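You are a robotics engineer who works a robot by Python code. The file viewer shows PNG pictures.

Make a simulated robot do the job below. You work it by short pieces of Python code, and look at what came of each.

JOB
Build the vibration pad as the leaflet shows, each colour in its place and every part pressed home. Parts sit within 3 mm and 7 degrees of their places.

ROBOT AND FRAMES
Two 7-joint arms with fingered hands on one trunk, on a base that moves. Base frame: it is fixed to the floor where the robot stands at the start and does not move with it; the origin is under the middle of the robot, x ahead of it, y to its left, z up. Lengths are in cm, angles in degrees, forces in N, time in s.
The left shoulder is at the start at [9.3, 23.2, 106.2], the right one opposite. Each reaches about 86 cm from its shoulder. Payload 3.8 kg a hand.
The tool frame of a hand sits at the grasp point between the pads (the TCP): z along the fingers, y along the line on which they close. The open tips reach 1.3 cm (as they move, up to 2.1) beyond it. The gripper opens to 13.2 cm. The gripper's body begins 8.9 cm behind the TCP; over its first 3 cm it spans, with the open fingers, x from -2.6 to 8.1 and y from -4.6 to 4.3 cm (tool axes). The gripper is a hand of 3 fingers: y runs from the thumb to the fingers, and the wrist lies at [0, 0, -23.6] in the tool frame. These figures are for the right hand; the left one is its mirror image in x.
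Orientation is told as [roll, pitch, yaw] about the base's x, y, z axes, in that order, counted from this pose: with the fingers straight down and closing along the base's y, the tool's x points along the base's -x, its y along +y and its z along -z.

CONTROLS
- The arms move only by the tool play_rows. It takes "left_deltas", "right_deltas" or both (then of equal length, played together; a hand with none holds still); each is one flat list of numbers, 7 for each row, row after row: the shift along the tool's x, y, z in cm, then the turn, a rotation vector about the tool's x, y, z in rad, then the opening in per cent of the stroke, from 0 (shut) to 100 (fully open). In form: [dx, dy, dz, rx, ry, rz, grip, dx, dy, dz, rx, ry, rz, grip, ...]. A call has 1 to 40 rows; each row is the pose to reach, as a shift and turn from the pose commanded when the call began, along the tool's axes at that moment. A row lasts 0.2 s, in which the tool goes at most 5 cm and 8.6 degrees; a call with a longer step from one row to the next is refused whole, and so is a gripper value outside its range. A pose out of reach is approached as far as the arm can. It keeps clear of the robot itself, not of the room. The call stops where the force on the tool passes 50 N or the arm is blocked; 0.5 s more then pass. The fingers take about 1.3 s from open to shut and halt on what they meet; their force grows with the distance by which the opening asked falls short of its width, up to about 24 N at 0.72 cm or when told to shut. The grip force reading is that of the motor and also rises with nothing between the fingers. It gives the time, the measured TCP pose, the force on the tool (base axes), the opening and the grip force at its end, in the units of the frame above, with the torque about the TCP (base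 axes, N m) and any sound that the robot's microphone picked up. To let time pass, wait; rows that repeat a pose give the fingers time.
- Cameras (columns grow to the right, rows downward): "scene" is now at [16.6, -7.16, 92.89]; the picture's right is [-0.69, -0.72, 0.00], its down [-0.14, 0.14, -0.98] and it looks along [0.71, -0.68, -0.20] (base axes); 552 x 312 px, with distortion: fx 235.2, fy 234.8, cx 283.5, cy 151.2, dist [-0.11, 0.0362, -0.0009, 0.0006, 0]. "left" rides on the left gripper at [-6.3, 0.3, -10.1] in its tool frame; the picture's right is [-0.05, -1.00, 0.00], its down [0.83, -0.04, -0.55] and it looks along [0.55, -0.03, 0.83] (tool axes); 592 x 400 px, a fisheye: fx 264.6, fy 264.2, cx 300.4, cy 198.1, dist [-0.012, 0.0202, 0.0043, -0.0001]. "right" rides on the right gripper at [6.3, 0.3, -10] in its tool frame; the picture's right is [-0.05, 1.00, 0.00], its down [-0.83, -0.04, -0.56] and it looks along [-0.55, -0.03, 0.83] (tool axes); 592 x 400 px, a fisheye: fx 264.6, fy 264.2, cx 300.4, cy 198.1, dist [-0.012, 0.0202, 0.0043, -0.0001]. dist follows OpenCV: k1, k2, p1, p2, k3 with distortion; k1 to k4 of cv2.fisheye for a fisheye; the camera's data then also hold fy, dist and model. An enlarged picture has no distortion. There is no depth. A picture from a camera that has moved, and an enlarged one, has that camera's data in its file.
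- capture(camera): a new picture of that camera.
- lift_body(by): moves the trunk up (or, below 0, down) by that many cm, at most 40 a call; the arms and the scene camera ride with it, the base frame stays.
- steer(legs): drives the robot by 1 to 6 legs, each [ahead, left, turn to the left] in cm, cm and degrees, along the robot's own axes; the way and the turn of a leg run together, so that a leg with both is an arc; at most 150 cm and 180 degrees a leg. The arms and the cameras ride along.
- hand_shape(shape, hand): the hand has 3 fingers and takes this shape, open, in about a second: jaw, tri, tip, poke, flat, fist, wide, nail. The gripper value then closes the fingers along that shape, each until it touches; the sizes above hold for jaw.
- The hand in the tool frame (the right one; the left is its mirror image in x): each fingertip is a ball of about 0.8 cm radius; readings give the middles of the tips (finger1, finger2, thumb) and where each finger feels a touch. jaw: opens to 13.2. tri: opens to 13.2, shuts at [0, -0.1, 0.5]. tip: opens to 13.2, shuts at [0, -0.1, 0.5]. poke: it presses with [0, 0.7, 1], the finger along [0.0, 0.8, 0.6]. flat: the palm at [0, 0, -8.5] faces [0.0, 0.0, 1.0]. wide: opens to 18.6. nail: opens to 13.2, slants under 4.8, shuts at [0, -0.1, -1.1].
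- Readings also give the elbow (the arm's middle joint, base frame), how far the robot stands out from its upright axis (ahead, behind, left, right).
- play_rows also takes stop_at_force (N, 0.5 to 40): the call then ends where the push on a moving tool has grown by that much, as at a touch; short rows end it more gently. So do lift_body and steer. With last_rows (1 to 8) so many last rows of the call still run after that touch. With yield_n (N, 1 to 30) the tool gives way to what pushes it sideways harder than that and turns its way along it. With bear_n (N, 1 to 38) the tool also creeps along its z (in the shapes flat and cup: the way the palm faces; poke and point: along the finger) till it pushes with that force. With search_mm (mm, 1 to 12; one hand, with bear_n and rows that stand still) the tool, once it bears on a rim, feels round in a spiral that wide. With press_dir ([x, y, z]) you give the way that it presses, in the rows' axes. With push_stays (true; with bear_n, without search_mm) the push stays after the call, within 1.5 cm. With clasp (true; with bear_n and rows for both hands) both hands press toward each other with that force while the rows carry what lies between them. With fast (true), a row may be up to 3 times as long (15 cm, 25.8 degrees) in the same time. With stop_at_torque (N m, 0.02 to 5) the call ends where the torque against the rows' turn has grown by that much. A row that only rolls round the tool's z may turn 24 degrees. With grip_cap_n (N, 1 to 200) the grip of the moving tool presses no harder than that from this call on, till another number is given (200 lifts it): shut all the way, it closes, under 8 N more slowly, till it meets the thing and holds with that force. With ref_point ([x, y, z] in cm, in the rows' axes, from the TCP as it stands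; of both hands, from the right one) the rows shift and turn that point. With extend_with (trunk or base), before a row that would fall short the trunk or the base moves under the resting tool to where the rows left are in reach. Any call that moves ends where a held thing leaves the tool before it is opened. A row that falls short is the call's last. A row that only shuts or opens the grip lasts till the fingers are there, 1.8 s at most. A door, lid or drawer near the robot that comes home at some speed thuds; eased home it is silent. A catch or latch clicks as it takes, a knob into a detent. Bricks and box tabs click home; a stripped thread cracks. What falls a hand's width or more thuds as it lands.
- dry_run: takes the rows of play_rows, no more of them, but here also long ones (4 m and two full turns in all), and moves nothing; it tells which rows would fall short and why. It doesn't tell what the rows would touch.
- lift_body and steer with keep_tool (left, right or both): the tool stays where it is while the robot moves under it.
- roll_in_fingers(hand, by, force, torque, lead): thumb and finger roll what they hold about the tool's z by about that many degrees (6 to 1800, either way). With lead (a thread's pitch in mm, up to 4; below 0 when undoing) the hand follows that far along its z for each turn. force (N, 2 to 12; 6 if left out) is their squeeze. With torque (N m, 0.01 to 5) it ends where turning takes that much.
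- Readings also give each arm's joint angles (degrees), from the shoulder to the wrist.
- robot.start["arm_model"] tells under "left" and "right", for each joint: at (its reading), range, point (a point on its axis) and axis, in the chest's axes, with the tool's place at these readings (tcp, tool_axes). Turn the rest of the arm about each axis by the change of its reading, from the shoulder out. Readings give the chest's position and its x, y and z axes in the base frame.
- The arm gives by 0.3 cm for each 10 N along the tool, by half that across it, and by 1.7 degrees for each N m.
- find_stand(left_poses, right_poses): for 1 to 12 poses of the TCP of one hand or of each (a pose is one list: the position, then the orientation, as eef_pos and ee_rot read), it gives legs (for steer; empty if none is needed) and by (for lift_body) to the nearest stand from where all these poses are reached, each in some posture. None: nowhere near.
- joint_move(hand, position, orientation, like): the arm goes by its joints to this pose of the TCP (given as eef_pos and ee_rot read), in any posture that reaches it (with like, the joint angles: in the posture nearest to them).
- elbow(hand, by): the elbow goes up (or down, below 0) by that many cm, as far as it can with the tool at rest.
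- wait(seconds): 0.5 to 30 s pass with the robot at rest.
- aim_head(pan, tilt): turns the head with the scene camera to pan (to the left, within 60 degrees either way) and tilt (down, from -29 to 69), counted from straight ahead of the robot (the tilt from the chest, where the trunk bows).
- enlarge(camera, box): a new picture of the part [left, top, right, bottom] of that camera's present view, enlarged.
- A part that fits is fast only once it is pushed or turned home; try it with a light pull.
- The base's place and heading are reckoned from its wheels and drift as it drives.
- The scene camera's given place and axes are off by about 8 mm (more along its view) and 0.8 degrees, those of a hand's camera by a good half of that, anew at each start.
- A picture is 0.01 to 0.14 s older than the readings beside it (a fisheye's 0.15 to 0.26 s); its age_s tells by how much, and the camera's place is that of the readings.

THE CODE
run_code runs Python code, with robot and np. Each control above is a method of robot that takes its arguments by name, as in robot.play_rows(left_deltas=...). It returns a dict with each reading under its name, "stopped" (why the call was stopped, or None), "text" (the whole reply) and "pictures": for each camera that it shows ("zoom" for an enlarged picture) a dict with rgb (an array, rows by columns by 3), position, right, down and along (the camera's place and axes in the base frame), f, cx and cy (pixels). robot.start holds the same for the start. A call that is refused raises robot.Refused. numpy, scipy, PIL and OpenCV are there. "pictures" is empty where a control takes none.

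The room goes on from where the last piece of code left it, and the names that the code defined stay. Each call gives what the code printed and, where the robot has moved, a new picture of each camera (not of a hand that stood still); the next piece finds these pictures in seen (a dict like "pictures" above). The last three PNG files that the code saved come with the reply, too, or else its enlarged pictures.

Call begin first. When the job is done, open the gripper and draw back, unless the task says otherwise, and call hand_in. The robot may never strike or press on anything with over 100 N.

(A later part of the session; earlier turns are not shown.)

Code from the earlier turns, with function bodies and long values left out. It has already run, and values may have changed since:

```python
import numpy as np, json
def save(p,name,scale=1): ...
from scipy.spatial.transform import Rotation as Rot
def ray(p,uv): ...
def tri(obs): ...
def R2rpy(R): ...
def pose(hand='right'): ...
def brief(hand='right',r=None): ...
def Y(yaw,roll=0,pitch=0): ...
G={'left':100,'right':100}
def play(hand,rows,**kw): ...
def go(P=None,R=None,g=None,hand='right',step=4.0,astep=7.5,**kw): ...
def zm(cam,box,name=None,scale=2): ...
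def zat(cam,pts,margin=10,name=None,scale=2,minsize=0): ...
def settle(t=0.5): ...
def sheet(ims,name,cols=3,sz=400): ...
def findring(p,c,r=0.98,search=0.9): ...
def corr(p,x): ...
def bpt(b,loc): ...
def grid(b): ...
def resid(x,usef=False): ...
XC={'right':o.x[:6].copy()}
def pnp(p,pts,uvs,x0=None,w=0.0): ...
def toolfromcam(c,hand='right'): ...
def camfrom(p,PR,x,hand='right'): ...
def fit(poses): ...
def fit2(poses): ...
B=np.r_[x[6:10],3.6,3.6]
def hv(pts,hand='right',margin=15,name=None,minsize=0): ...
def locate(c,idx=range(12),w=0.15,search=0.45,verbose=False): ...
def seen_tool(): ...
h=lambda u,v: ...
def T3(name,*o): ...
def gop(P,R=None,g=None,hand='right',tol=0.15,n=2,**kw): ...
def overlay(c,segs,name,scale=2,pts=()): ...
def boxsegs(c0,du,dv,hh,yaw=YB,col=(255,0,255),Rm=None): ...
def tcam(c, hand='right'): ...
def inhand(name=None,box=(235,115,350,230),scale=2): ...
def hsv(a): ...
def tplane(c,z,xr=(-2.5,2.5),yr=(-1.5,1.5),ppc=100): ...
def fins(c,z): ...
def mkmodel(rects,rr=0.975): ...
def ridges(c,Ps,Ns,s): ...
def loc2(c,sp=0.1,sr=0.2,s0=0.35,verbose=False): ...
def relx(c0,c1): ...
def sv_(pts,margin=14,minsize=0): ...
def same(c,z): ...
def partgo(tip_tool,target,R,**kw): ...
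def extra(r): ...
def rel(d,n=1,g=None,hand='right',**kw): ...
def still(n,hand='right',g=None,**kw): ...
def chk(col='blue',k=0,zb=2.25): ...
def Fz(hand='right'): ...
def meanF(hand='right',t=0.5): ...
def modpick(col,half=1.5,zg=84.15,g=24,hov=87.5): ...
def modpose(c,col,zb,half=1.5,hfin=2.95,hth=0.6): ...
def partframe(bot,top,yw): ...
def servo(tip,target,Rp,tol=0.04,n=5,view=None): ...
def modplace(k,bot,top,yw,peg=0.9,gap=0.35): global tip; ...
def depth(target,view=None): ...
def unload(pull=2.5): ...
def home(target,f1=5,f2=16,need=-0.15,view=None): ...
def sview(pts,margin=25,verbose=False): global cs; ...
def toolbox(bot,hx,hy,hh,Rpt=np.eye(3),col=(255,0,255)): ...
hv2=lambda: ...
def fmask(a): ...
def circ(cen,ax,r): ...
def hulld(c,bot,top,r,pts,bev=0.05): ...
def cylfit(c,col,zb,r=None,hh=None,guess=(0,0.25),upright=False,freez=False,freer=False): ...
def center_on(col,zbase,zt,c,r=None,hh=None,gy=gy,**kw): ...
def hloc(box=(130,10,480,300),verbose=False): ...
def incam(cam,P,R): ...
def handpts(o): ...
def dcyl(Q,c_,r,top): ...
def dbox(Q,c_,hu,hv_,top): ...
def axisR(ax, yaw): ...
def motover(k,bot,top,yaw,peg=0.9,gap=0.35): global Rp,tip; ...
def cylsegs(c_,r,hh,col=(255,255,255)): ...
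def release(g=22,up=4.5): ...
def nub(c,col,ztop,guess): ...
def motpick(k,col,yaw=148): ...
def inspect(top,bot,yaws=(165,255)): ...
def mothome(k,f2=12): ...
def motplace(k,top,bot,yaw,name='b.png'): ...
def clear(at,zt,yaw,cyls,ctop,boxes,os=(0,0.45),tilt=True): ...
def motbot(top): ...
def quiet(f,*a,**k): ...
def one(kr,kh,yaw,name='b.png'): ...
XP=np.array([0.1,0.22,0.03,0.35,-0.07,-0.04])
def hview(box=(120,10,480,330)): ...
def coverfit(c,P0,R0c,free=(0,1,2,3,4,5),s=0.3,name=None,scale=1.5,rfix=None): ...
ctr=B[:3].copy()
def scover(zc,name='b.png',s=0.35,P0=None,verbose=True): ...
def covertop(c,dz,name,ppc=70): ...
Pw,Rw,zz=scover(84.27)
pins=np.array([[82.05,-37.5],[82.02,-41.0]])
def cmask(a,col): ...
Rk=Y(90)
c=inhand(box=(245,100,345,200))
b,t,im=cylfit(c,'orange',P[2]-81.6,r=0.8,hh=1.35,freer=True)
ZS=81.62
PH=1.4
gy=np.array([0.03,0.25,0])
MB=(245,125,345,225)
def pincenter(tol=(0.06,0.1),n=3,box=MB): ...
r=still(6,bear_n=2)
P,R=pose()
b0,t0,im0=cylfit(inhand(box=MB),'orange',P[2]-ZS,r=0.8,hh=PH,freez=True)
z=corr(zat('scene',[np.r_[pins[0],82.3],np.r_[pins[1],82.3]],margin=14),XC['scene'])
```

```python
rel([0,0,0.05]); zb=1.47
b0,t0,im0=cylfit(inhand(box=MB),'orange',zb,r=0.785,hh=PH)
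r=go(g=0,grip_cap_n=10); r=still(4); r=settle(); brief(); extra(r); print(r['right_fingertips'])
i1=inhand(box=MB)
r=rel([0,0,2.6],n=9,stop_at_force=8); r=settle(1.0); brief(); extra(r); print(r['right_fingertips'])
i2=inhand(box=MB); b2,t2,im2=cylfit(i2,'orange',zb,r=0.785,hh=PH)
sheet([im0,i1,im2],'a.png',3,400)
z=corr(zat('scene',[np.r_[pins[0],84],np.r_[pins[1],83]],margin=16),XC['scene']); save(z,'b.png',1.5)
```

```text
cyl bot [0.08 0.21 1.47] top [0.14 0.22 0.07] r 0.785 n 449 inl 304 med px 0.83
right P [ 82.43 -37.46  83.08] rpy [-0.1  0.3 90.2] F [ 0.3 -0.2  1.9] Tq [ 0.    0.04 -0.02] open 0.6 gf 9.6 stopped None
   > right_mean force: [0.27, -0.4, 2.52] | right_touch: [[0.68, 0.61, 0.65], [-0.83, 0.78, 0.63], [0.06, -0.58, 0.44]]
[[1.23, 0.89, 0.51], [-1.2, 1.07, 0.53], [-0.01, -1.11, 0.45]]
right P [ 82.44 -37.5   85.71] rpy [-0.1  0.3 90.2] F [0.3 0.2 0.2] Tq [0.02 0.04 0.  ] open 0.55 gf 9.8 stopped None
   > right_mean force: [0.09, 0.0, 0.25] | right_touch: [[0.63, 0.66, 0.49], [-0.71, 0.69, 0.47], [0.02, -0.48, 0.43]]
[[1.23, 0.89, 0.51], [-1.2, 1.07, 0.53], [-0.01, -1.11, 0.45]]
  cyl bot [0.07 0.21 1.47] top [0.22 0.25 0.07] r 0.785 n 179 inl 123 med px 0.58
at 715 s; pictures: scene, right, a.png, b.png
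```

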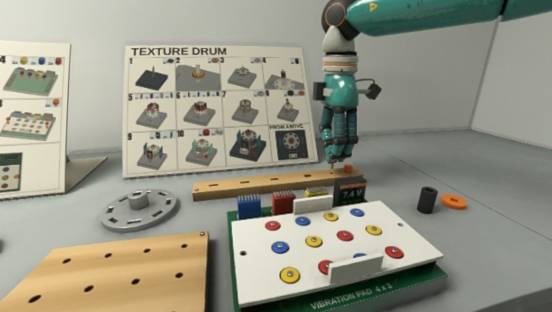

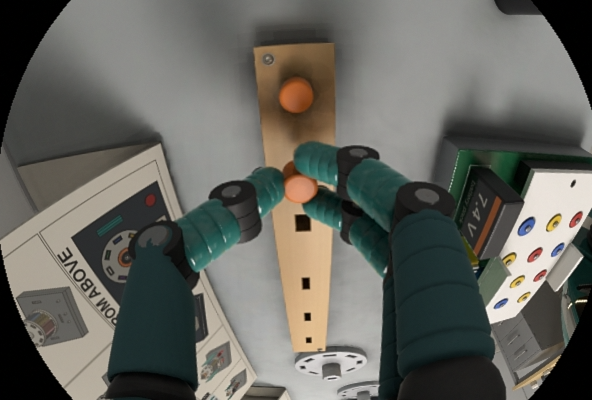

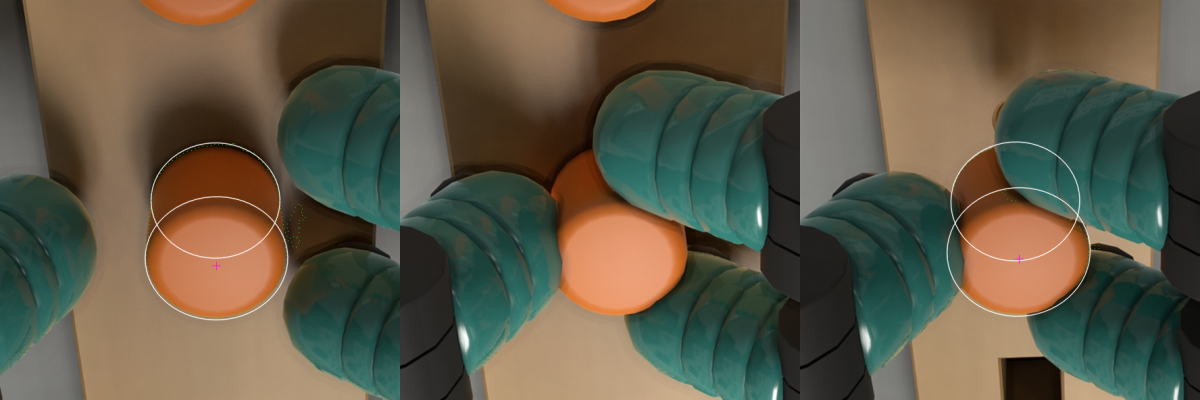

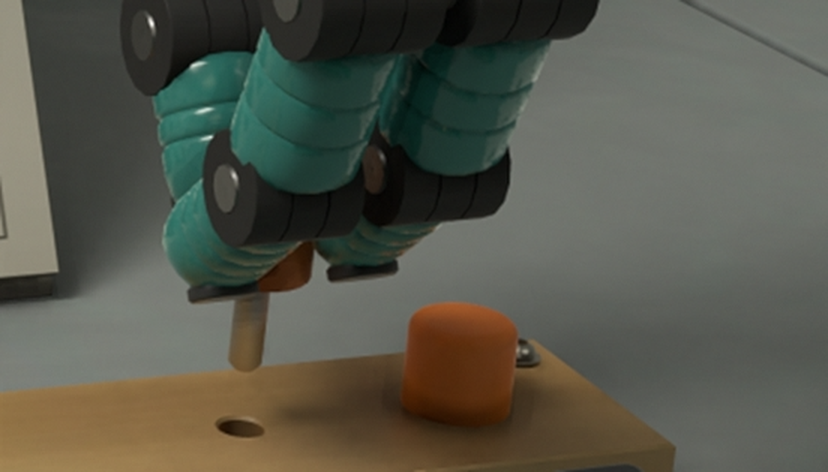

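```python
COV=(Pw.copy(),Rw.copy())
def viacover(box=(120,0,480,330),name=None):
    z=zm('right',box); cw=corr(camfrom(z,pose(),XC['right']),XP); Pp,Rp_=toolfromcam(cw)
    Pc_,Rc_=coverfit(tcam(z),Rp_.T@(COV[0]-Pp),Rp_.T@COV[1],s=0.3,rfix=0.913,name=name)
    R=COV[1]@Rc_.T; return COV[0]-R@Pc_,R
def pininspect(top,bot,yaws=(160,75)):
    ims=[]; ax=(bot-top)/np.linalg.norm(bot-top); out=[]
    P,R=pose(); go([P[0],P[1],max(P[2],92)],step=2)
    for yw_ in yaws:
        go([61,-24,96.5],Y(yw_),step=2.5,astep=6); settle(); P,R=viacover((150,10,450,220)); print(P,pose()[0],R2rpy(R))
        q=incam(sv_([P+R@[0,0,1.9]],26),P,R); out.append(q)
        ims.append(overlay(q,[(np.r_[k,k[:1]],(255,255,255)) for k in(circ(bot,ax,0.785),circ(top,ax,0.785),circ(bot+1.4*ax,ax,0.25))],None,scale=2))
    save(ims[0],'a.png'); save(ims[1],'b.png'); return out
top=np.array([0.12,0.25,0.1]); bot=np.array([0.08,0.21,1.5])
qs=pininspect(top,bot)
```

```text
cover n 238 / 240 mad mm 0.052 r 0.913 P [ 2.14  2.64 12.55]
[ 60.72 -23.96  96.8 ] [ 60.81 -23.97  96.75] [ -0.22   0.69 160.  ]
  cover n 240 / 240 mad mm 0.049 r 0.914 P [ 2.84 -1.64 12.39]
[ 61.18 -23.84  96.61] [ 61.13 -24.14  96.5 ] [-0.07  0.77 74.93]
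at 724 s; pictures: scene, right, a.png, b.png
```

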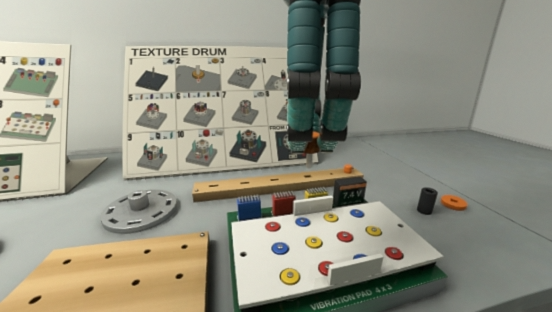

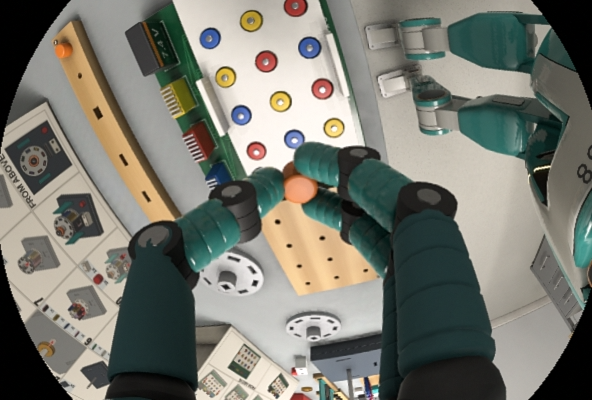

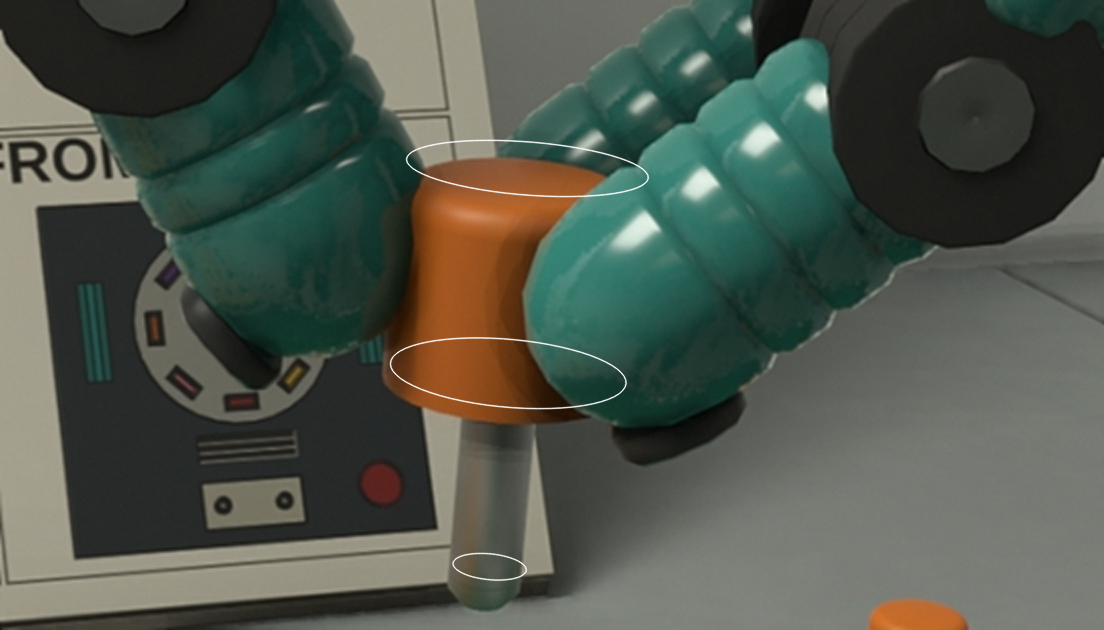

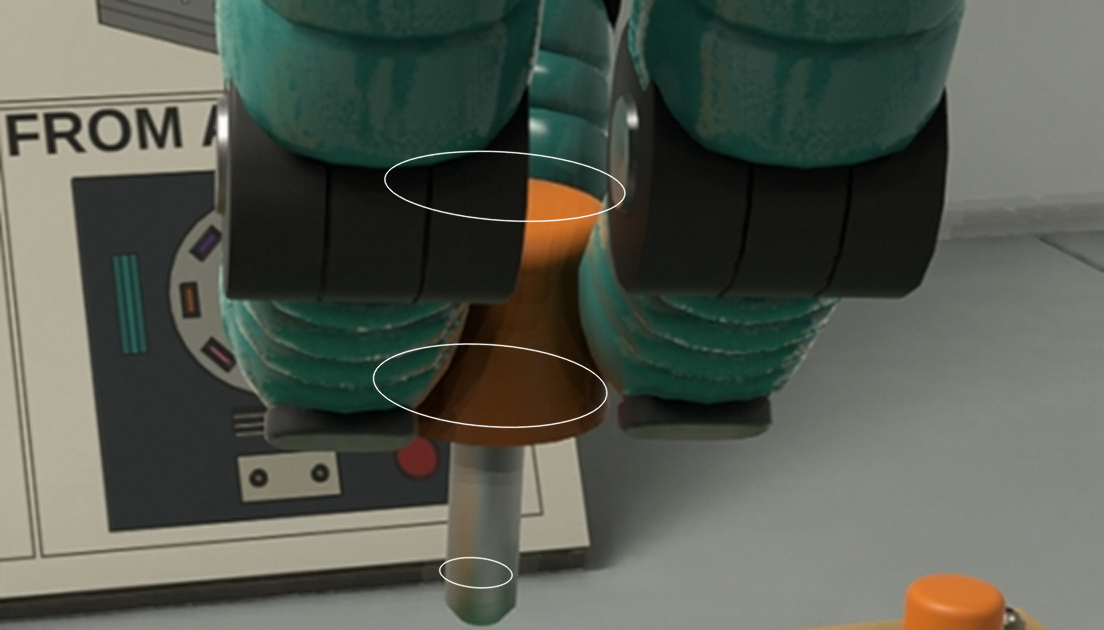

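```python
def axis2(qs,A_,B_):
    ns=[];ds=[]
    for q,(p1,p2) in zip(qs,(A_,B_)):
        n=np.cross(ray(q,h(*p1))[0],ray(q,h(*p2))[0]); n/=np.linalg.norm(n); ns.append(n); ds.append(n@q['position'])
    ax=np.cross(*ns); ax/=np.linalg.norm(ax)*np.sign(ax[2])
    X,res=tri([(qs[0],h(*A_[1])),(qs[1],h(*B_[1]))])
    tp=np.linalg.solve(np.array([ns[0],ns[1],[0,0,1]]),[ds[0],ds[1],X[2]]); print('tip',tp,X,res,'axis',ax); return tp,ax
tip,ax=axis2(qs,((497,430),(482,604)),((487,450),(481,620)))
ph=np.array([[9.1,0,0],[-9.1,0,0]])@COV[1].T+COV[0]; rh=bpt(B,[[0,-9.1,2.0],[0,9.1,2.0]]); print(ph,rh)
def servo2(tip,target,Rp,tol=0.04,n=6):
    for i in range(n):
        settle(); P,R=viacover(); e=np.asarray(target)-(P+R@tip); dr=Rot.from_matrix(Rp@R.T).as_rotvec()
        print('  err mm',(e*10).round(2),'rot',np.degrees(dr).round(2))
        if (np.abs(e[:2]).max()<tol and abs(e[2])<0.2 and np.degrees(np.linalg.norm(dr))<1.0) or i==n-1: return P,R
        if np.degrees(np.linalg.norm(dr))<0.9: dr=0*dr
        Rn=Rot.from_rotvec(dr).as_matrix()@R; dP=((np.asarray(target)-Rn@tip)-P)*0.85
        if abs(e[2])<0.15: dP[2]=0
        play('right',[np.r_[R.T@dP,R.T@dr,G['right']]])
tgt=(ph[1]+rh[1])/2; Rp=axisR(ax,100)
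partgo(tip,tgt+[0,0,3.5],Rp,step=2); partgo(tip,tgt+[0,0,0.45],Rp,step=1,stop_at_force=3)
P,R=servo2(tip,tgt+[0,0,0.3],Rp)
z=sv_([tgt+[0,0,1]],22); overlay(z,[(np.r_[q,q[:1]],(255,0,255)) for q in(circ(P+R@tip,np.array([0,0,1.]),0.15),circ(ph[1],np.array([0,0,1.]),0.34))],'b.png');
```

```text
tip [0.1  0.14 3.24] [0.1  0.15 3.24] [np.float64(0.02883579775948307), np.float64(0.028835797759483785)] axis [ 0.01 -0.02  1.  ]
[[ 61.84 -36.27  84.27]
 [ 62.14 -18.08  84.26]] [[ 61.92 -36.27  84.26]
 [ 62.15 -18.07  84.26]]
  cover n 106 / 109 mad mm 0.053 r 0.914 P [9.11 1.71 3.88]
  err mm [ 1.48 -0.5  -3.56] rot [0.07 0.45 0.11]
  cover n 106 / 109 mad mm 0.054 r 0.914 P [9.03 1.9  3.59]
  err mm [-0.55 -0.05 -0.14] rot [0.37 0.63 0.11]
  cover n 103 / 107 mad mm 0.048 r 0.916 P [9.06 1.84 3.59]
  err mm [ 0.05 -0.21 -0.1 ] rot [0.41 0.62 0.13]
at 730 s; pictures: scene, right, b.png
```

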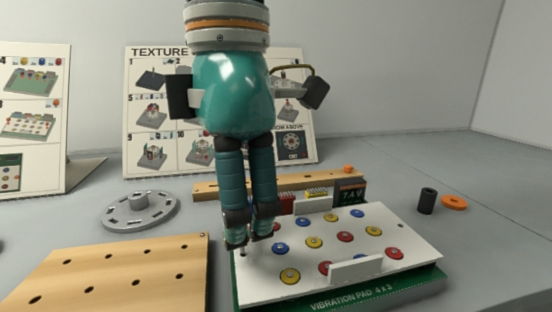

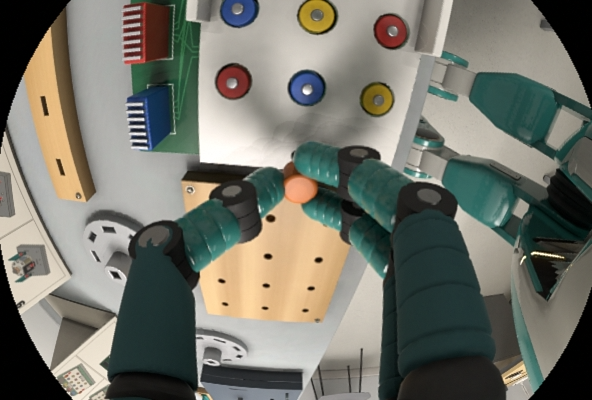

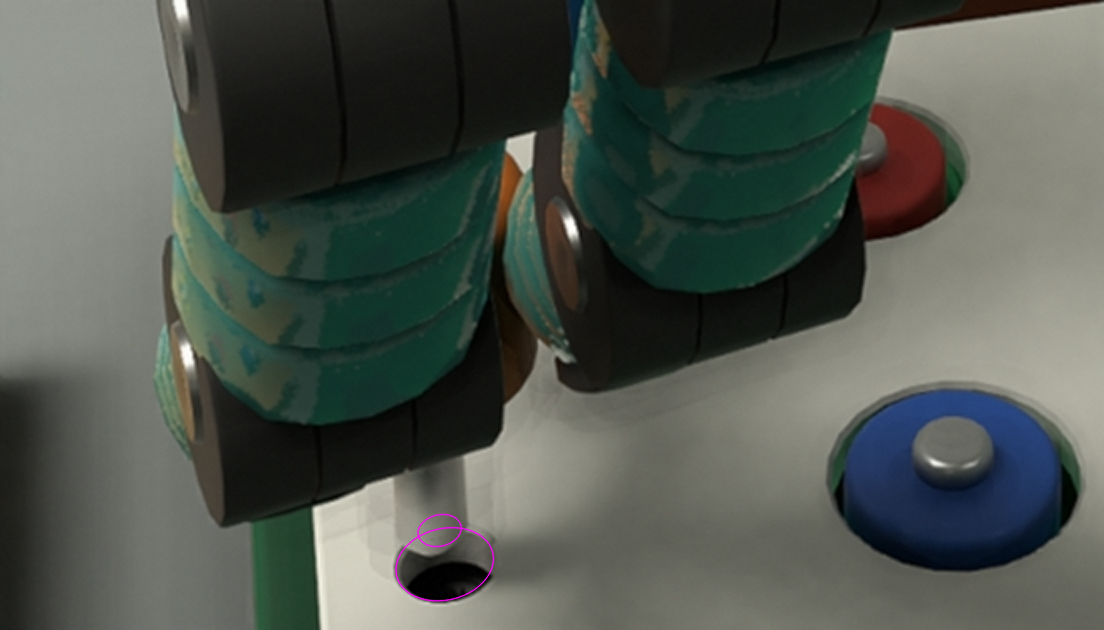

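```python
def pdepth():
    P,R=viacover(); e=P+R@tip-tgt; print('  tip-target',e,R2rpy(R).round(1)); return e
tip=tip+[-0.045,0,0]
P,R=servo2(tip,tgt+[0,0,0.3],Rp,tol=0.04,n=3)
r=still(10,bear_n=3); brief(); extra(r); e=pdepth()
z=sv_([tgt+[0,0,1]],22); save(z,'b.png',1.5)
```

```text
cover n 107 / 113 mad mm 0.048 r 0.916 P [9.05 1.84 3.58]
  err mm [ 0.13 -0.6   0.03] rot [0.44 0.62 0.12]
  cover n 106 / 110 mad mm 0.050 r 0.916 P [8.99 1.82 3.57]
  err mm [ 0.24  0.04 -0.74] rot [-0.08  0.31  0.13]
right P [ 62.52 -18.18  86.85] rpy [ 1.3 -0.1 99.9] F [ 0.2 -0.2  2.6] Tq [-0.   -0.02 -0.04] open 0.57 gf 10.2 stopped None
   > right_mean force: [0.04, -0.3, 0.93] | right_touch: [[0.6, 0.55, 0.5], [-0.69, 0.66, 0.47], [-0.04, -0.44, 0.37]]
  cover n 98 / 104 mad mm 0.043 r 0.916 P [8.97 1.86 2.84]
  tip-target [ 0.   -0.02 -0.43] [ 0.9  0.1 99.9]
at 733 s; pictures: scene, right, b.png
```

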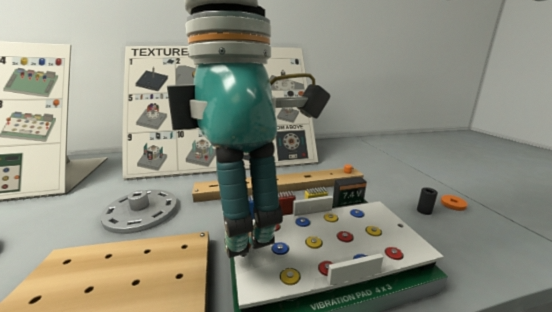

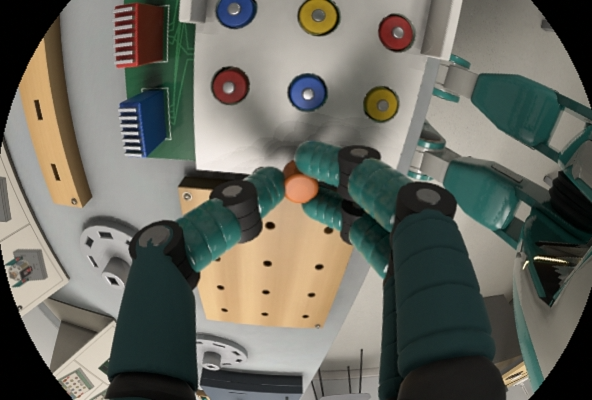

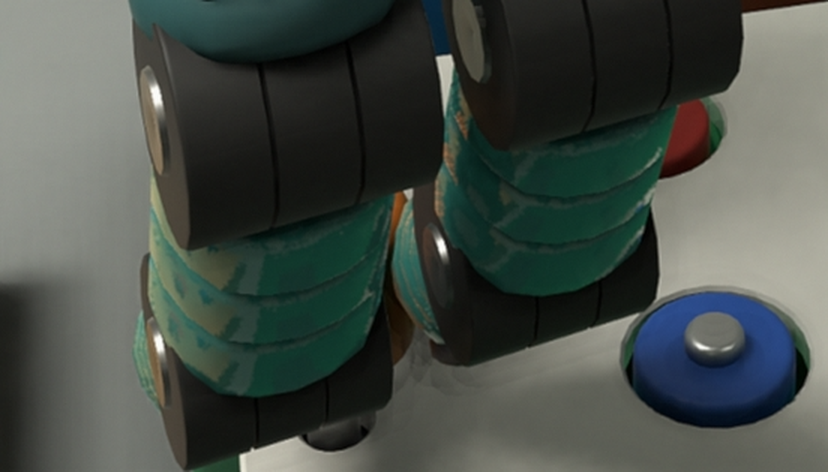

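```python
r=still(10,bear_n=5,grip_cap_n=14); brief(); extra(r); e=pdepth(); print(r['right_fingertips'])
i2=inhand(box=MB); b3,t3,im3=cylfit(i2,'orange',zb,r=0.785,hh=PH); save(im3,'a.png')
```

```text
right P [ 62.46 -18.14  86.62] rpy [ 1.3 -0.1 99.9] F [ 0.9 -0.1  2.6] Tq [-0.03 -0.01 -0.03] open 0.55 gf 14.0 stopped None
   > right_mean force: [0.46, -0.64, 3.3] | right_touch: [[0.61, 0.59, 0.5], [-0.66, 0.7, 0.48], [0.01, -0.41, 0.38]]
  cover n 94 / 99 mad mm 0.057 r 0.913 P [8.95 1.85 2.49]
  tip-target [ 0.   -0.05 -0.81] [ 0.6  0.3 99.8]
[[1.27, 0.89, 0.49], [-1.2, 1.07, 0.53], [0.01, -1.04, 0.41]]
  cyl bot [-0.58  0.52  1.47] top [0.14 0.48 0.07] r 0.785 n 236 inl 20 med px 12.33
at 736 s; pictures: scene, right, a.png
```

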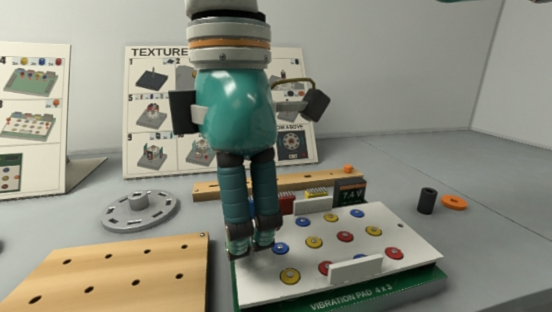

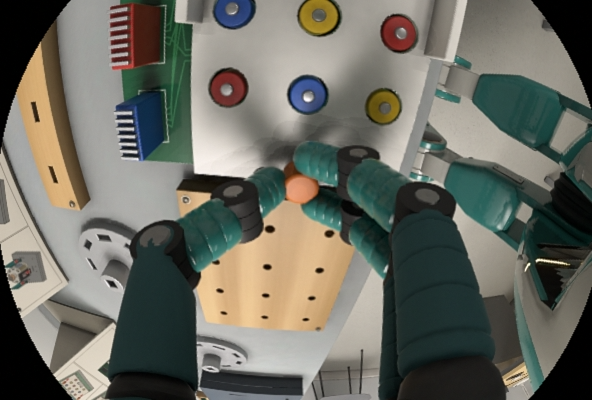

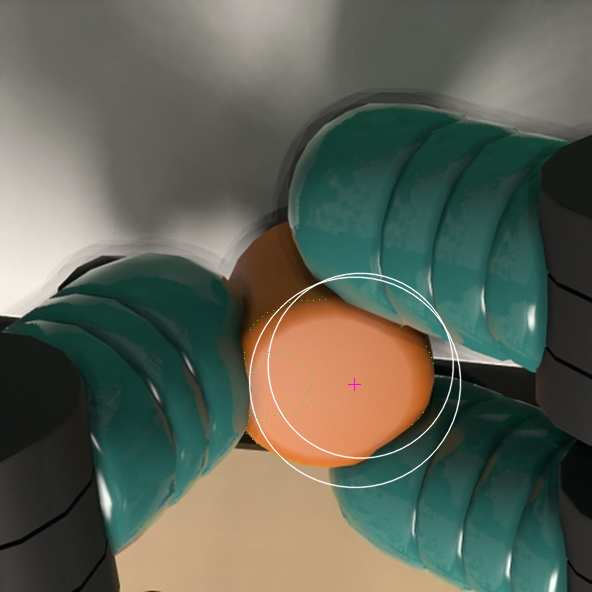

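```python
r=still(12,bear_n=10,grip_cap_n=18); brief(); extra(r); e=pdepth(); print(r['right_fingertips'])
save(inhand(box=MB),'a.png')
```

```text
right P [ 62.58 -18.02  86.03] rpy [ 1.3 -0.2 99.9] F [ 1.1 -1.1  9.4] Tq [-0.02  0.02  0.01] open 0.61 gf 17.8 stopped None
   > right_mean force: [0.48, -0.83, 7.89] | right_touch: [[0.64, 0.73, 0.46], [-0.67, 0.82, 0.53], [-0.02, -0.4, 0.3]]
  cover n 96 / 103 mad mm 0.045 r 0.913 P [9.01 1.89 2.04]
  tip-target [ 0.03  0.02 -1.27] [ 0.6  0.4 99.8]
[[1.27, 0.89, 0.49], [-1.2, 1.07, 0.53], [-0.08, -0.96, 0.4]]
at 738 s; pictures: scene, right, a.png
```

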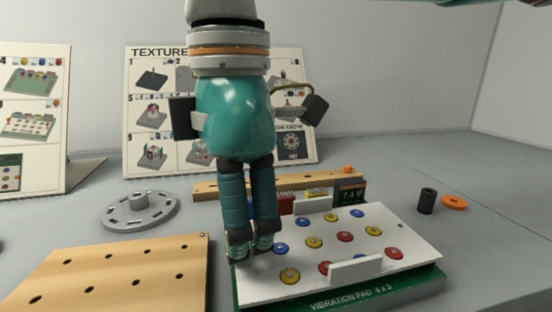

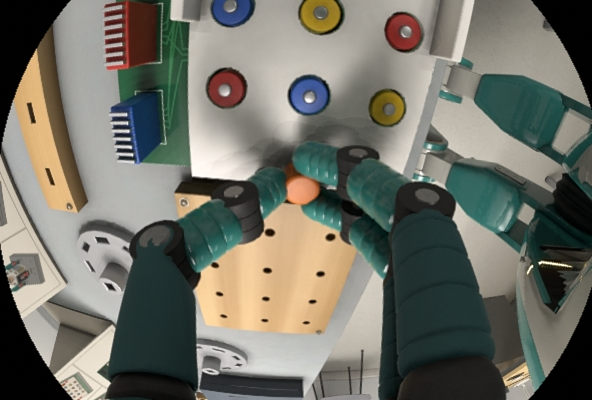

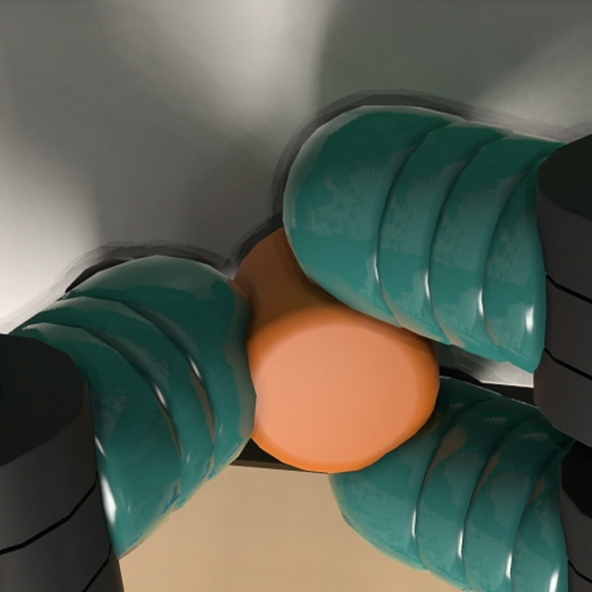

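```python
r=still(10,bear_n=16,grip_cap_n=22); brief(); extra(r); e=pdepth(); print(r['right_fingertips'])
save(inhand(box=MB),'a.png')
```

```text
right P [ 62.47 -18.04  85.72] rpy [ 1.  -0.2 99.9] F [ 1.9 -0.9 15.7] Tq [-0.09 -0.05 -0.02] open 0.68 gf 21.7 stopped None
   > right_mean force: [0.62, -1.76, 13.67] | right_touch: [[0.67, 0.69, 0.55], [-0.78, 0.82, 0.46], [0.05, -0.5, 0.43]] | heard: snap
  cover n 84 / 86 mad mm 0.047 r 0.918 P [9.02 1.92 1.66]
  tip-target [ 0.07  0.03 -1.66] [ 0.3  0.5 99.8]
[[1.15, 0.82, 0.44], [-1.21, 1.04, 0.44], [-0.08, -0.96, 0.4]]
at 740 s; pictures: scene, right, a.png
```

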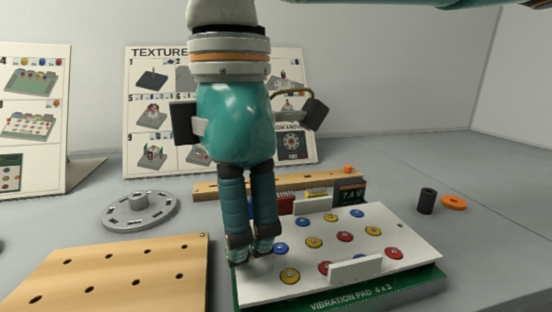

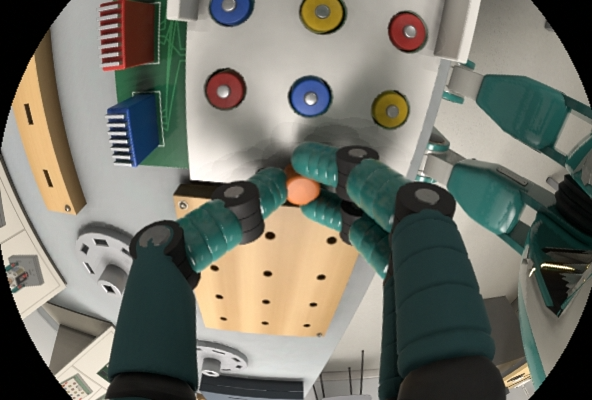

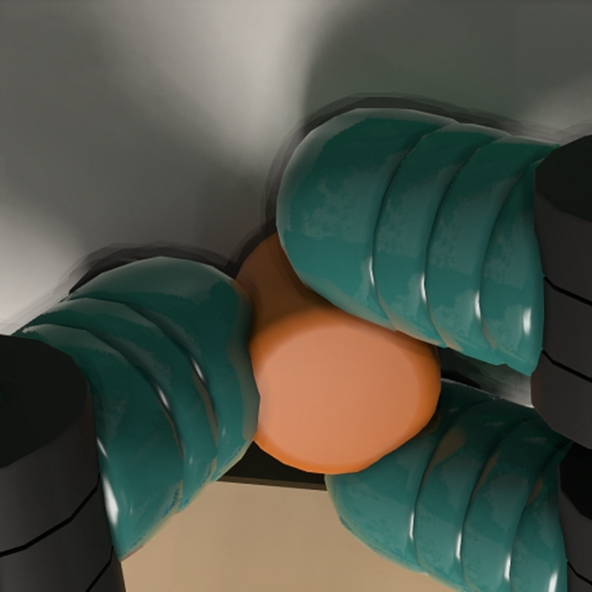

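```python
release(g=14,up=5.5)
go([70,-30,93],Y(90),step=2.5); settle()
Pw,Rw,zz=scover(84.27,name='c.png'); COV=(Pw.copy(),Rw.copy())
z=sv_([tgt+[0,0,0.7]],16); overlay(z,cylsegs(rh[1],0.79,1.4),'b.png',scale=1.5);
```

```text
F [ 1.7  -1.15 16.35] z 85.72
   F [ 1.25 -0.81  4.75] z 85.74
   F [ 2.16  2.28 -2.26] z 85.82
holds True
right P [ 62.36 -18.05  85.79] rpy [ 1.3  0.  99.9] F [-1.5  0.2  2.7] Tq [ 0.01 -0.03  0.02] open 1.9 gf 0.1 stopped None
[[1.23, 1.73, 0.6], [-1.15, 1.74, 0.49], [-0.03, -1.75, 0.36]]
   > right_mean force: [-0.81, 0.3, 2.31] | right_touch: [-, -, [0.07, -2.02, 1.4]]
right P [ 62.47 -18.13  91.25] rpy [ 1.3  0.  99.9] F [ 0.9  0.  -0.3] Tq [-0.01 -0.04  0.02] open 1.91 gf 0.1 stopped None
loc2: few 4
  cover n 211 / 212 mad mm 0.054 r 0.916 P [ 62.   -27.17  84.27]
  scene: off mm [-0.38  0.06] z 84.27 rot [ 0.   -0.09 -0.22]
at 751 s; pictures: scene, right, c.png, b.png
```

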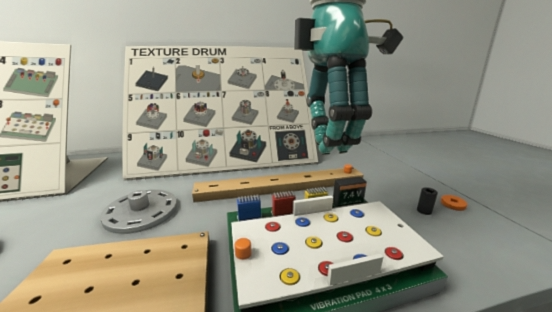

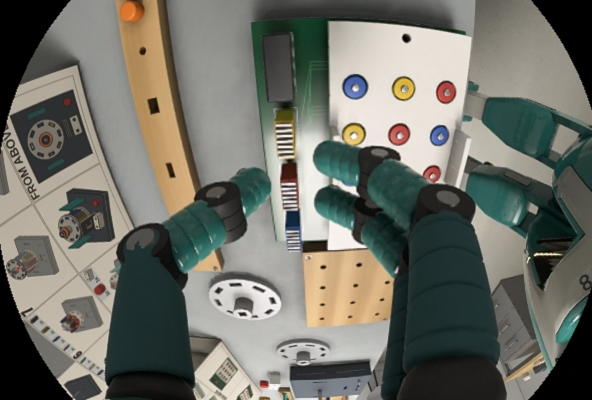

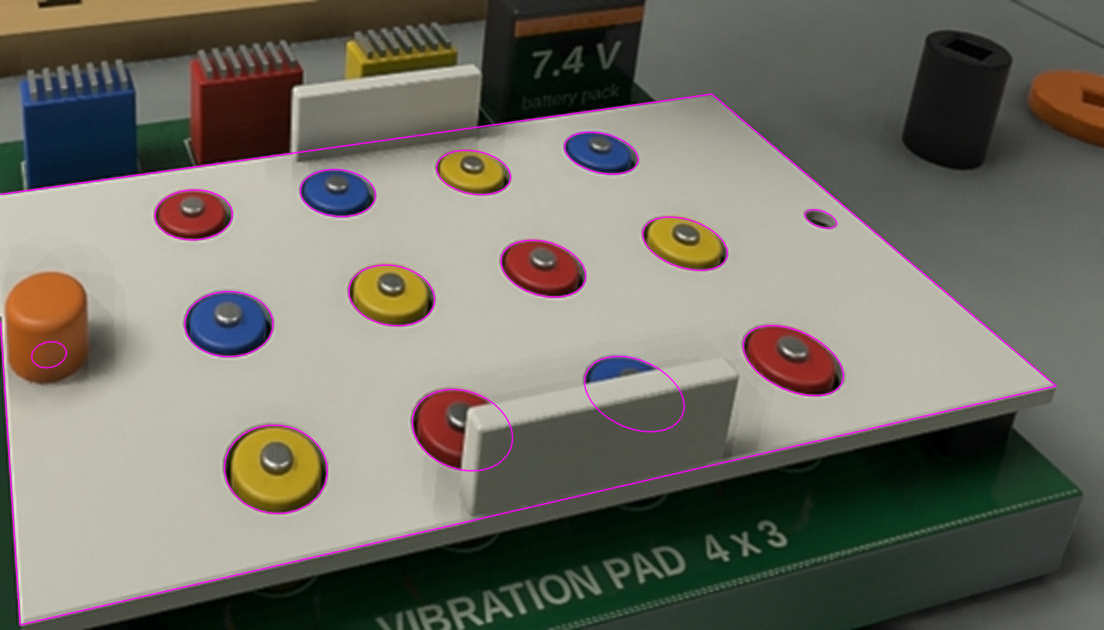

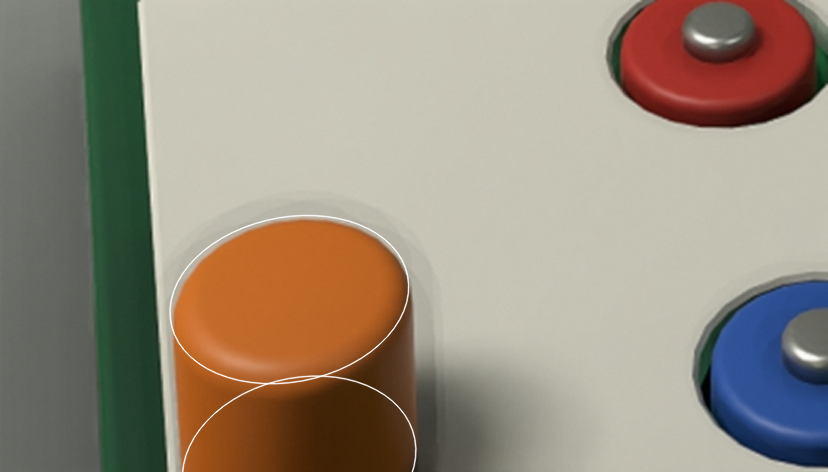

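```python
Rk=Y(90); p2=pins[1]+[0.1,-0.05]
go(np.r_[p2,91],Rk,g=16,step=3); go(np.r_[p2,86.0]-Rk@gy,Rk,step=1.5); still(2)
pincenter(n=2,box=(245,100,345,200))
P,R=pose(); r=rel([0,0,83.4-P[2]],n=5,stop_at_force=3); b0,t0,im0=pincenter(); brief()
r=still(6,bear_n=2); brief(); extra(r)
rel([0,0,0.05]); b0,t0,im0=cylfit(inhand(box=MB),'orange',zb,r=0.785,hh=PH)
r=go(g=0,grip_cap_n=10); r=still(4); r=settle(); brief(); extra(r); print(r['right_fingertips'])
r=rel([0,0,2.6],n=9,stop_at_force=8); r=settle(1.0); brief(); extra(r); print(r['right_fingertips'])
i2=inhand(box=MB); sheet([im0,i2],'c.png',2,400)
assert not r['stopped'] and r['right_opening']>0.3
qs=pininspect(top,bot)
```

```text
cyl bot [-0.18  0.25  4.7 ] top [-0.15  0.25  3.3 ] r 0.800 n 277 inl 277 med px 0.34
  cyl bot [0.05 0.31 4.41] top [0.16 0.32 3.01] r 0.800 n 252 inl 233 med px 0.51
  cyl bot [0.1  0.28 1.84] top [0.17 0.27 0.44] r 0.800 n 339 inl 259 med px 0.84
  cyl bot [-0.03  0.25  1.85] top [0.05 0.24 0.45] r 0.800 n 347 inl 283 med px 0.77
right P [ 82.39 -41.09  83.47] rpy [-0.1 -0.2 90.1] F [0.1 0.7 0.3] Tq [-0.01  0.01 -0.01] open 2.09 gf 0.1 stopped None
right P [ 82.36 -41.09  83.16] rpy [ 0.  -0.2 90.1] F [-0.7 -0.4  2.3] Tq [0.04 0.05 0.04] open 2.14 gf 0.1 stopped None
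   > right_mean force: [-0.03, -0.18, 0.71] | right_touch: [-, [-1.13, 1.78, 1.45], -]
  cyl bot [0.09 0.22 1.47] top [0.16 0.22 0.07] r 0.785 n 356 inl 291 med px 0.67
right P [ 82.42 -41.04  83.3 ] rpy [ 0.  -0.2 90.1] F [-1.  -0.5  2.2] Tq [0.   0.   0.04] open 0.71 gf 10.0 stopped None
   > right_mean force: [-0.56, 0.85, 1.09] | right_touch: [[0.6, 0.62, 0.55], [-0.65, 0.68, 0.64], [0.02, -0.6, 0.37]]
[[1.18, 0.85, 0.6], [-1.22, 0.95, 0.56], [0.03, -1.23, 0.35]]
right P [ 82.33 -41.15  85.72] rpy [-0.1 -0.2 90.1] F [ 1.1 -0.4 -0.6] Tq [ 0.01  0.02 -0.01] open 0.71 gf 9.7 stopped None
   > right_mean force: [-0.13, 0.12, 0.03] | right_touch: [[0.6, 0.64, 0.53], [-0.69, 0.64, 0.41], [0.02, -0.55, 0.39]]
[[1.18, 0.85, 0.6], [-1.19, 0.86, 0.44], [-0.01, -1.24, 0.31]]
  cover n 237 / 240 mad mm 0.061 r 0.913 P [ 2.08  2.7  12.2 ]
[ 60.76 -23.91  96.45] [ 61.03 -23.95  96.35] [ -0.27   0.92 160.05]
  cover n 238 / 240 mad mm 0.057 r 0.915 P [ 2.87 -1.84 12.41]
[ 61.   -23.72  96.62] [ 61.03 -23.79  96.58] [-0.07  0.91 74.89]
at 775 s; pictures: scene, right, c.png, a.png, b.png
```

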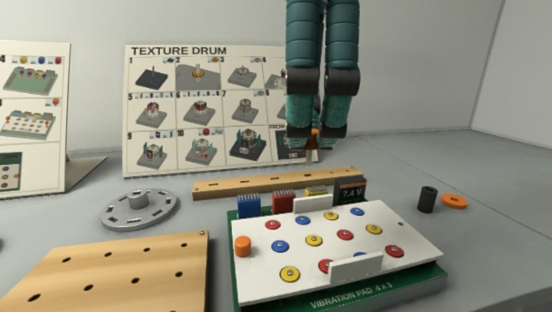

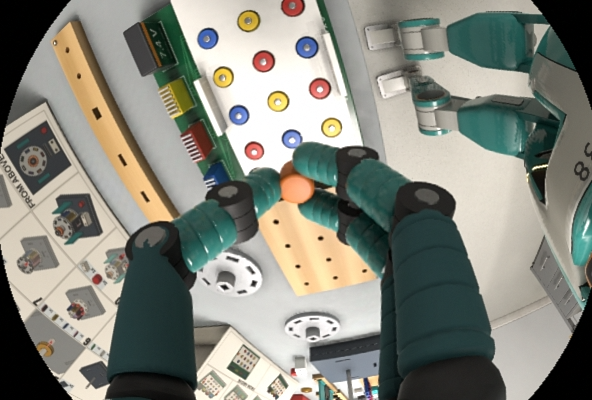

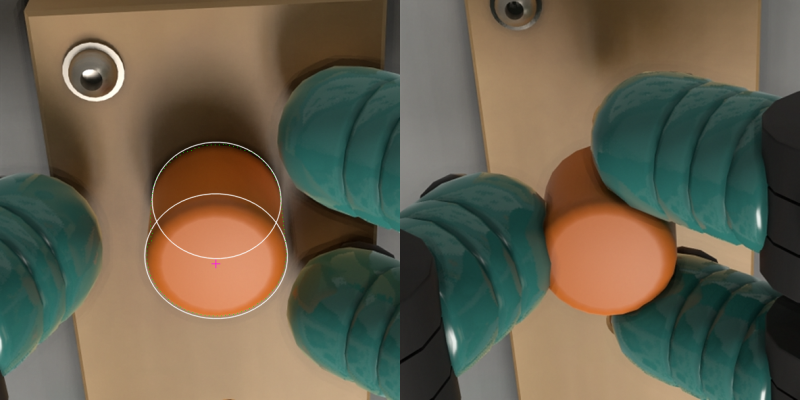

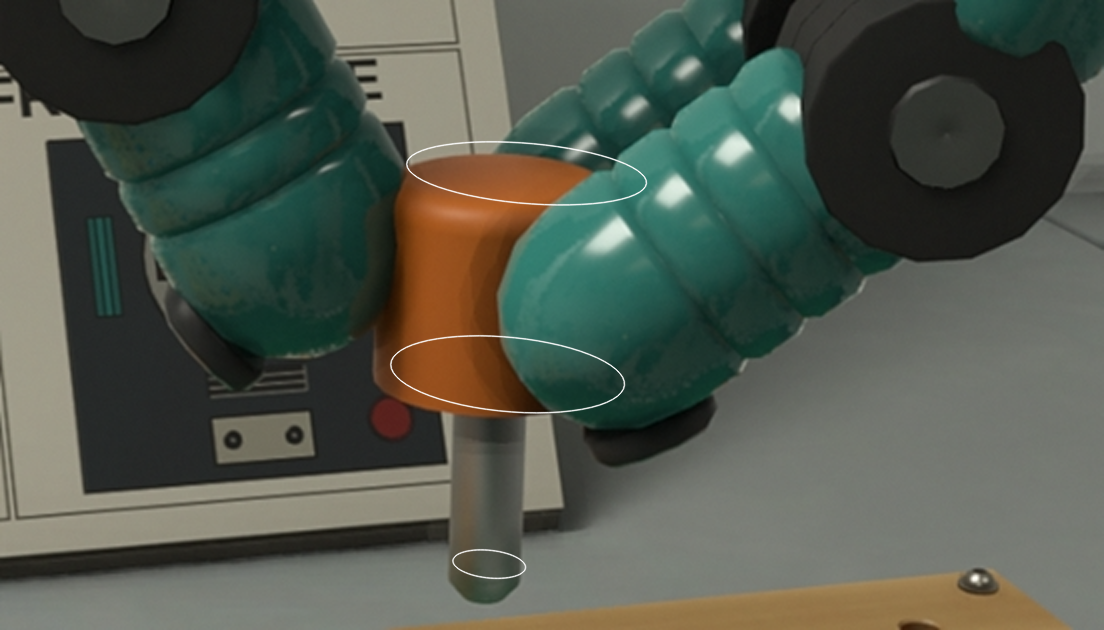

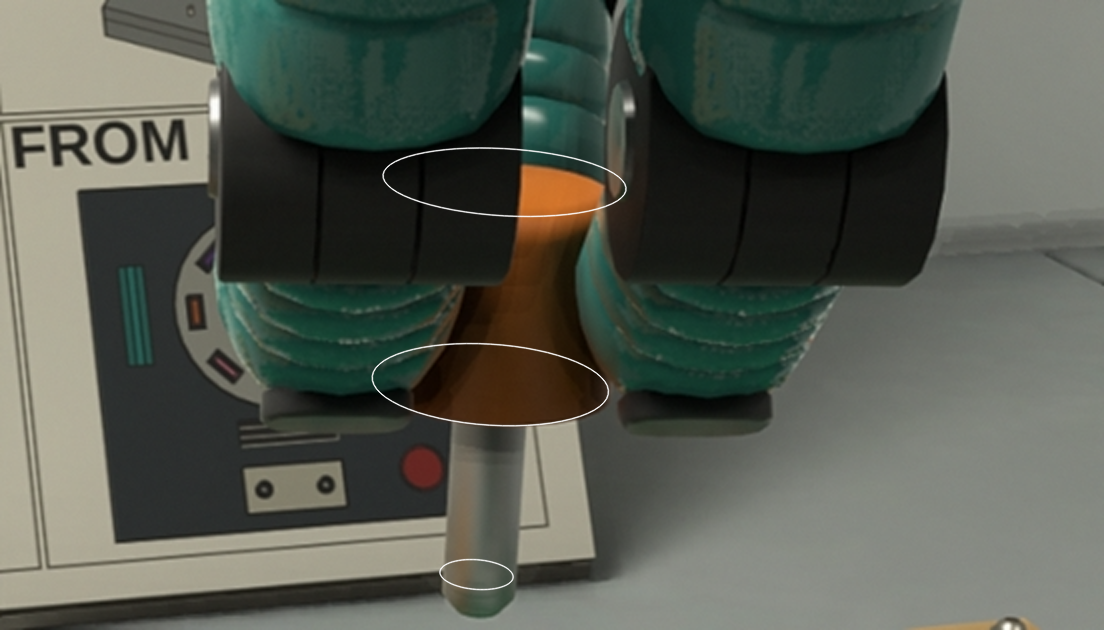

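```python
tip,ax=axis2(qs,((489,425),(485,597)),((489,435),(478,610))); tip=tip+[-0.03,0,0]
ph=np.array([[9.1,0,0],[-9.1,0,0]])@COV[1].T+COV[0]; tgt=0.35*ph[0]+0.65*rh[0]; print(ph[0],rh[0],tgt)
go([62,-30,95],Y(170),step=2,astep=6); Rp=axisR(ax,265)
partgo(tip,tgt+[0,0,4.5],Rp,step=2,astep=6); partgo(tip,tgt+[0,0,0.45],Rp,step=1,stop_at_force=3)
P,R=servo2(tip,tgt+[0,0,0.3],Rp)
z=sv_([tgt+[0,0,1]],18); overlay(z,[(np.r_[q,q[:1]],(255,0,255)) for q in(circ(P+R@tip,np.array([0,0,1.]),0.15),circ(ph[0],np.array([0,0,1.]),0.34))],'b.png');
```

```text
tip [0.06 0.16 3.17] [0.06 0.16 3.17] [np.float64(0.002644207243713529), np.float64(0.002644207243714295)] axis [-0.03  0.04  1.  ]
[ 61.85 -36.27  84.27] [ 61.92 -36.27  84.26] [ 61.9  -36.27  84.26]
  cover n 142 / 145 mad mm 0.044 r 0.916 P [ 9.24 -0.67  4.01]
  err mm [-1.35  1.67 -1.7 ] rot [-0.47  0.47  0.07]
  cover n 145 / 147 mad mm 0.046 r 0.915 P [ 9.13 -0.61  3.93]
  err mm [-0.76  0.49 -0.64] rot [-0.65  0.54  0.07]
  cover n 146 / 147 mad mm 0.041 r 0.916 P [ 9.11 -0.5   3.92]
  err mm [ 0.34  0.21 -0.85] rot [-0.48  0.48  0.08]
at 787 s; pictures: scene, right, b.png
```

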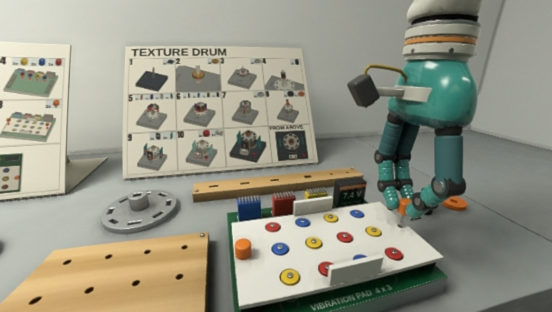

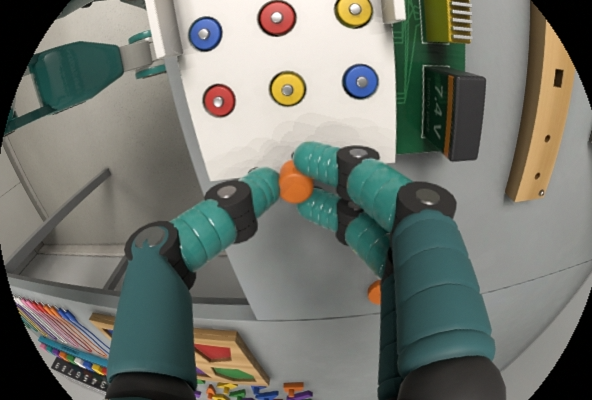

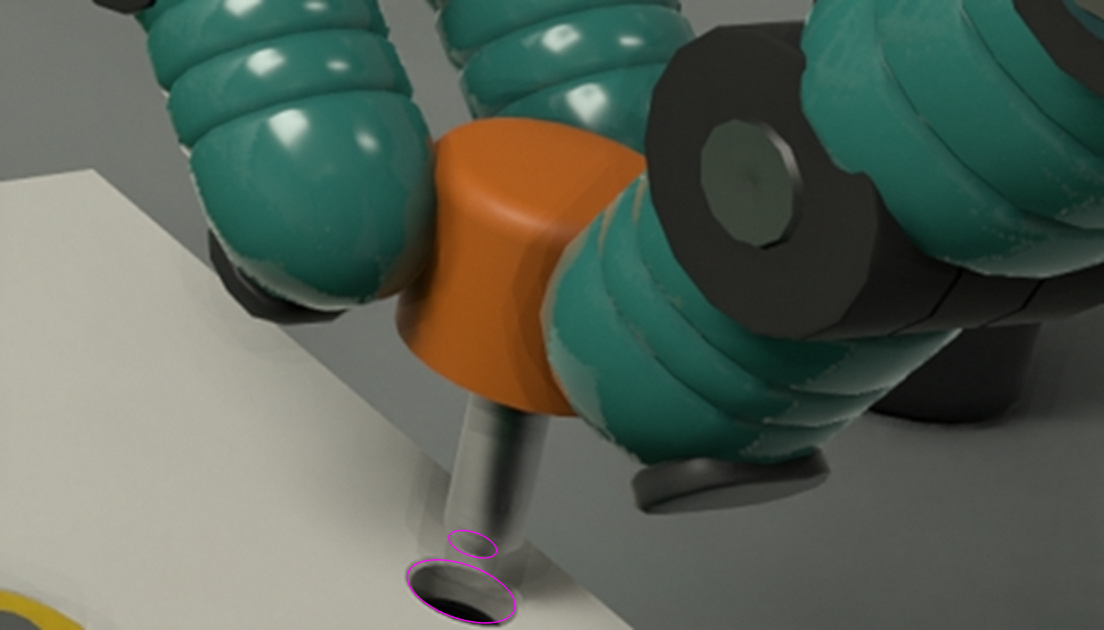

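```python
tip=tip+[-0.048,-0.044,0]
P,R=servo2(tip,tgt+[0,0,0.3],Rp,tol=0.04,n=5)
r=still(10,bear_n=3); brief(); extra(r); e=pdepth()
if e[2]<-0.25:
    r=still(10,bear_n=5,grip_cap_n=14); brief(); extra(r); e=pdepth()
z=sv_([tgt+[0,0,1]],18); save(z,'b.png',1.5)
```

```text
cover n 145 / 147 mad mm 0.048 r 0.916 P [ 9.11 -0.5   3.92]
  err mm [ 0.79  0.67 -0.9 ] rot [-0.44  0.49  0.09]
  cover n 147 / 149 mad mm 0.042 r 0.915 P [ 9.02 -0.52  3.82]
  err mm [ 0.48 -0.32  0.27] rot [-0.58  0.49  0.07]
  cover n 146 / 148 mad mm 0.044 r 0.916 P [ 9.04 -0.63  3.82]
  err mm [-0.5  -0.    0.13] rot [-0.48  0.49  0.08]
  cover n 147 / 148 mad mm 0.044 r 0.916 P [ 9.03 -0.62  3.82]
  err mm [-0.45 -0.1   0.24] rot [-0.54  0.54  0.07]
  cover n 147 / 149 mad mm 0.048 r 0.914 P [ 9.02 -0.55  3.86]
  err mm [ 0.28 -0.28 -0.35] rot [-0.44  0.48  0.08]
right P [ 61.74 -36.25  86.9 ] rpy [ -2.    1.5 -95.1] F [ 0.1 -0.1  2.8] Tq [-0.01  0.01 -0.02] open 0.77 gf 9.9 stopped None
   > right_mean force: [0.01, 0.08, 0.85] | right_touch: [[0.54, 0.58, 0.52], [-0.67, 0.57, 0.45], [0.02, -0.57, 0.3]]
  cover n 138 / 141 mad mm 0.050 r 0.916 P [ 9.05 -0.56  3.06]
  tip-target [-0.03  0.03 -0.48] [ -1.6   2.3 -95.1]
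right P [ 61.74 -36.22  86.45] rpy [ -1.9   1.5 -95.1] F [ 0.6 -0.4  2.5] Tq [-0.01 -0.01 -0.01] open 0.79 gf 14.1 stopped None
   > right_mean force: [0.35, -0.36, 3.19] | right_touch: [[0.69, 0.49, 0.53], [-0.74, 0.6, 0.44], [0.02, -0.56, 0.26]]
  cover n 131 / 136 mad mm 0.051 r 0.914 P [ 9.05 -0.6   2.63]
  tip-target [-0.    0.04 -0.9 ] [ -1.4   2.2 -95.1]
at 796 s; pictures: scene, right, b.png
```

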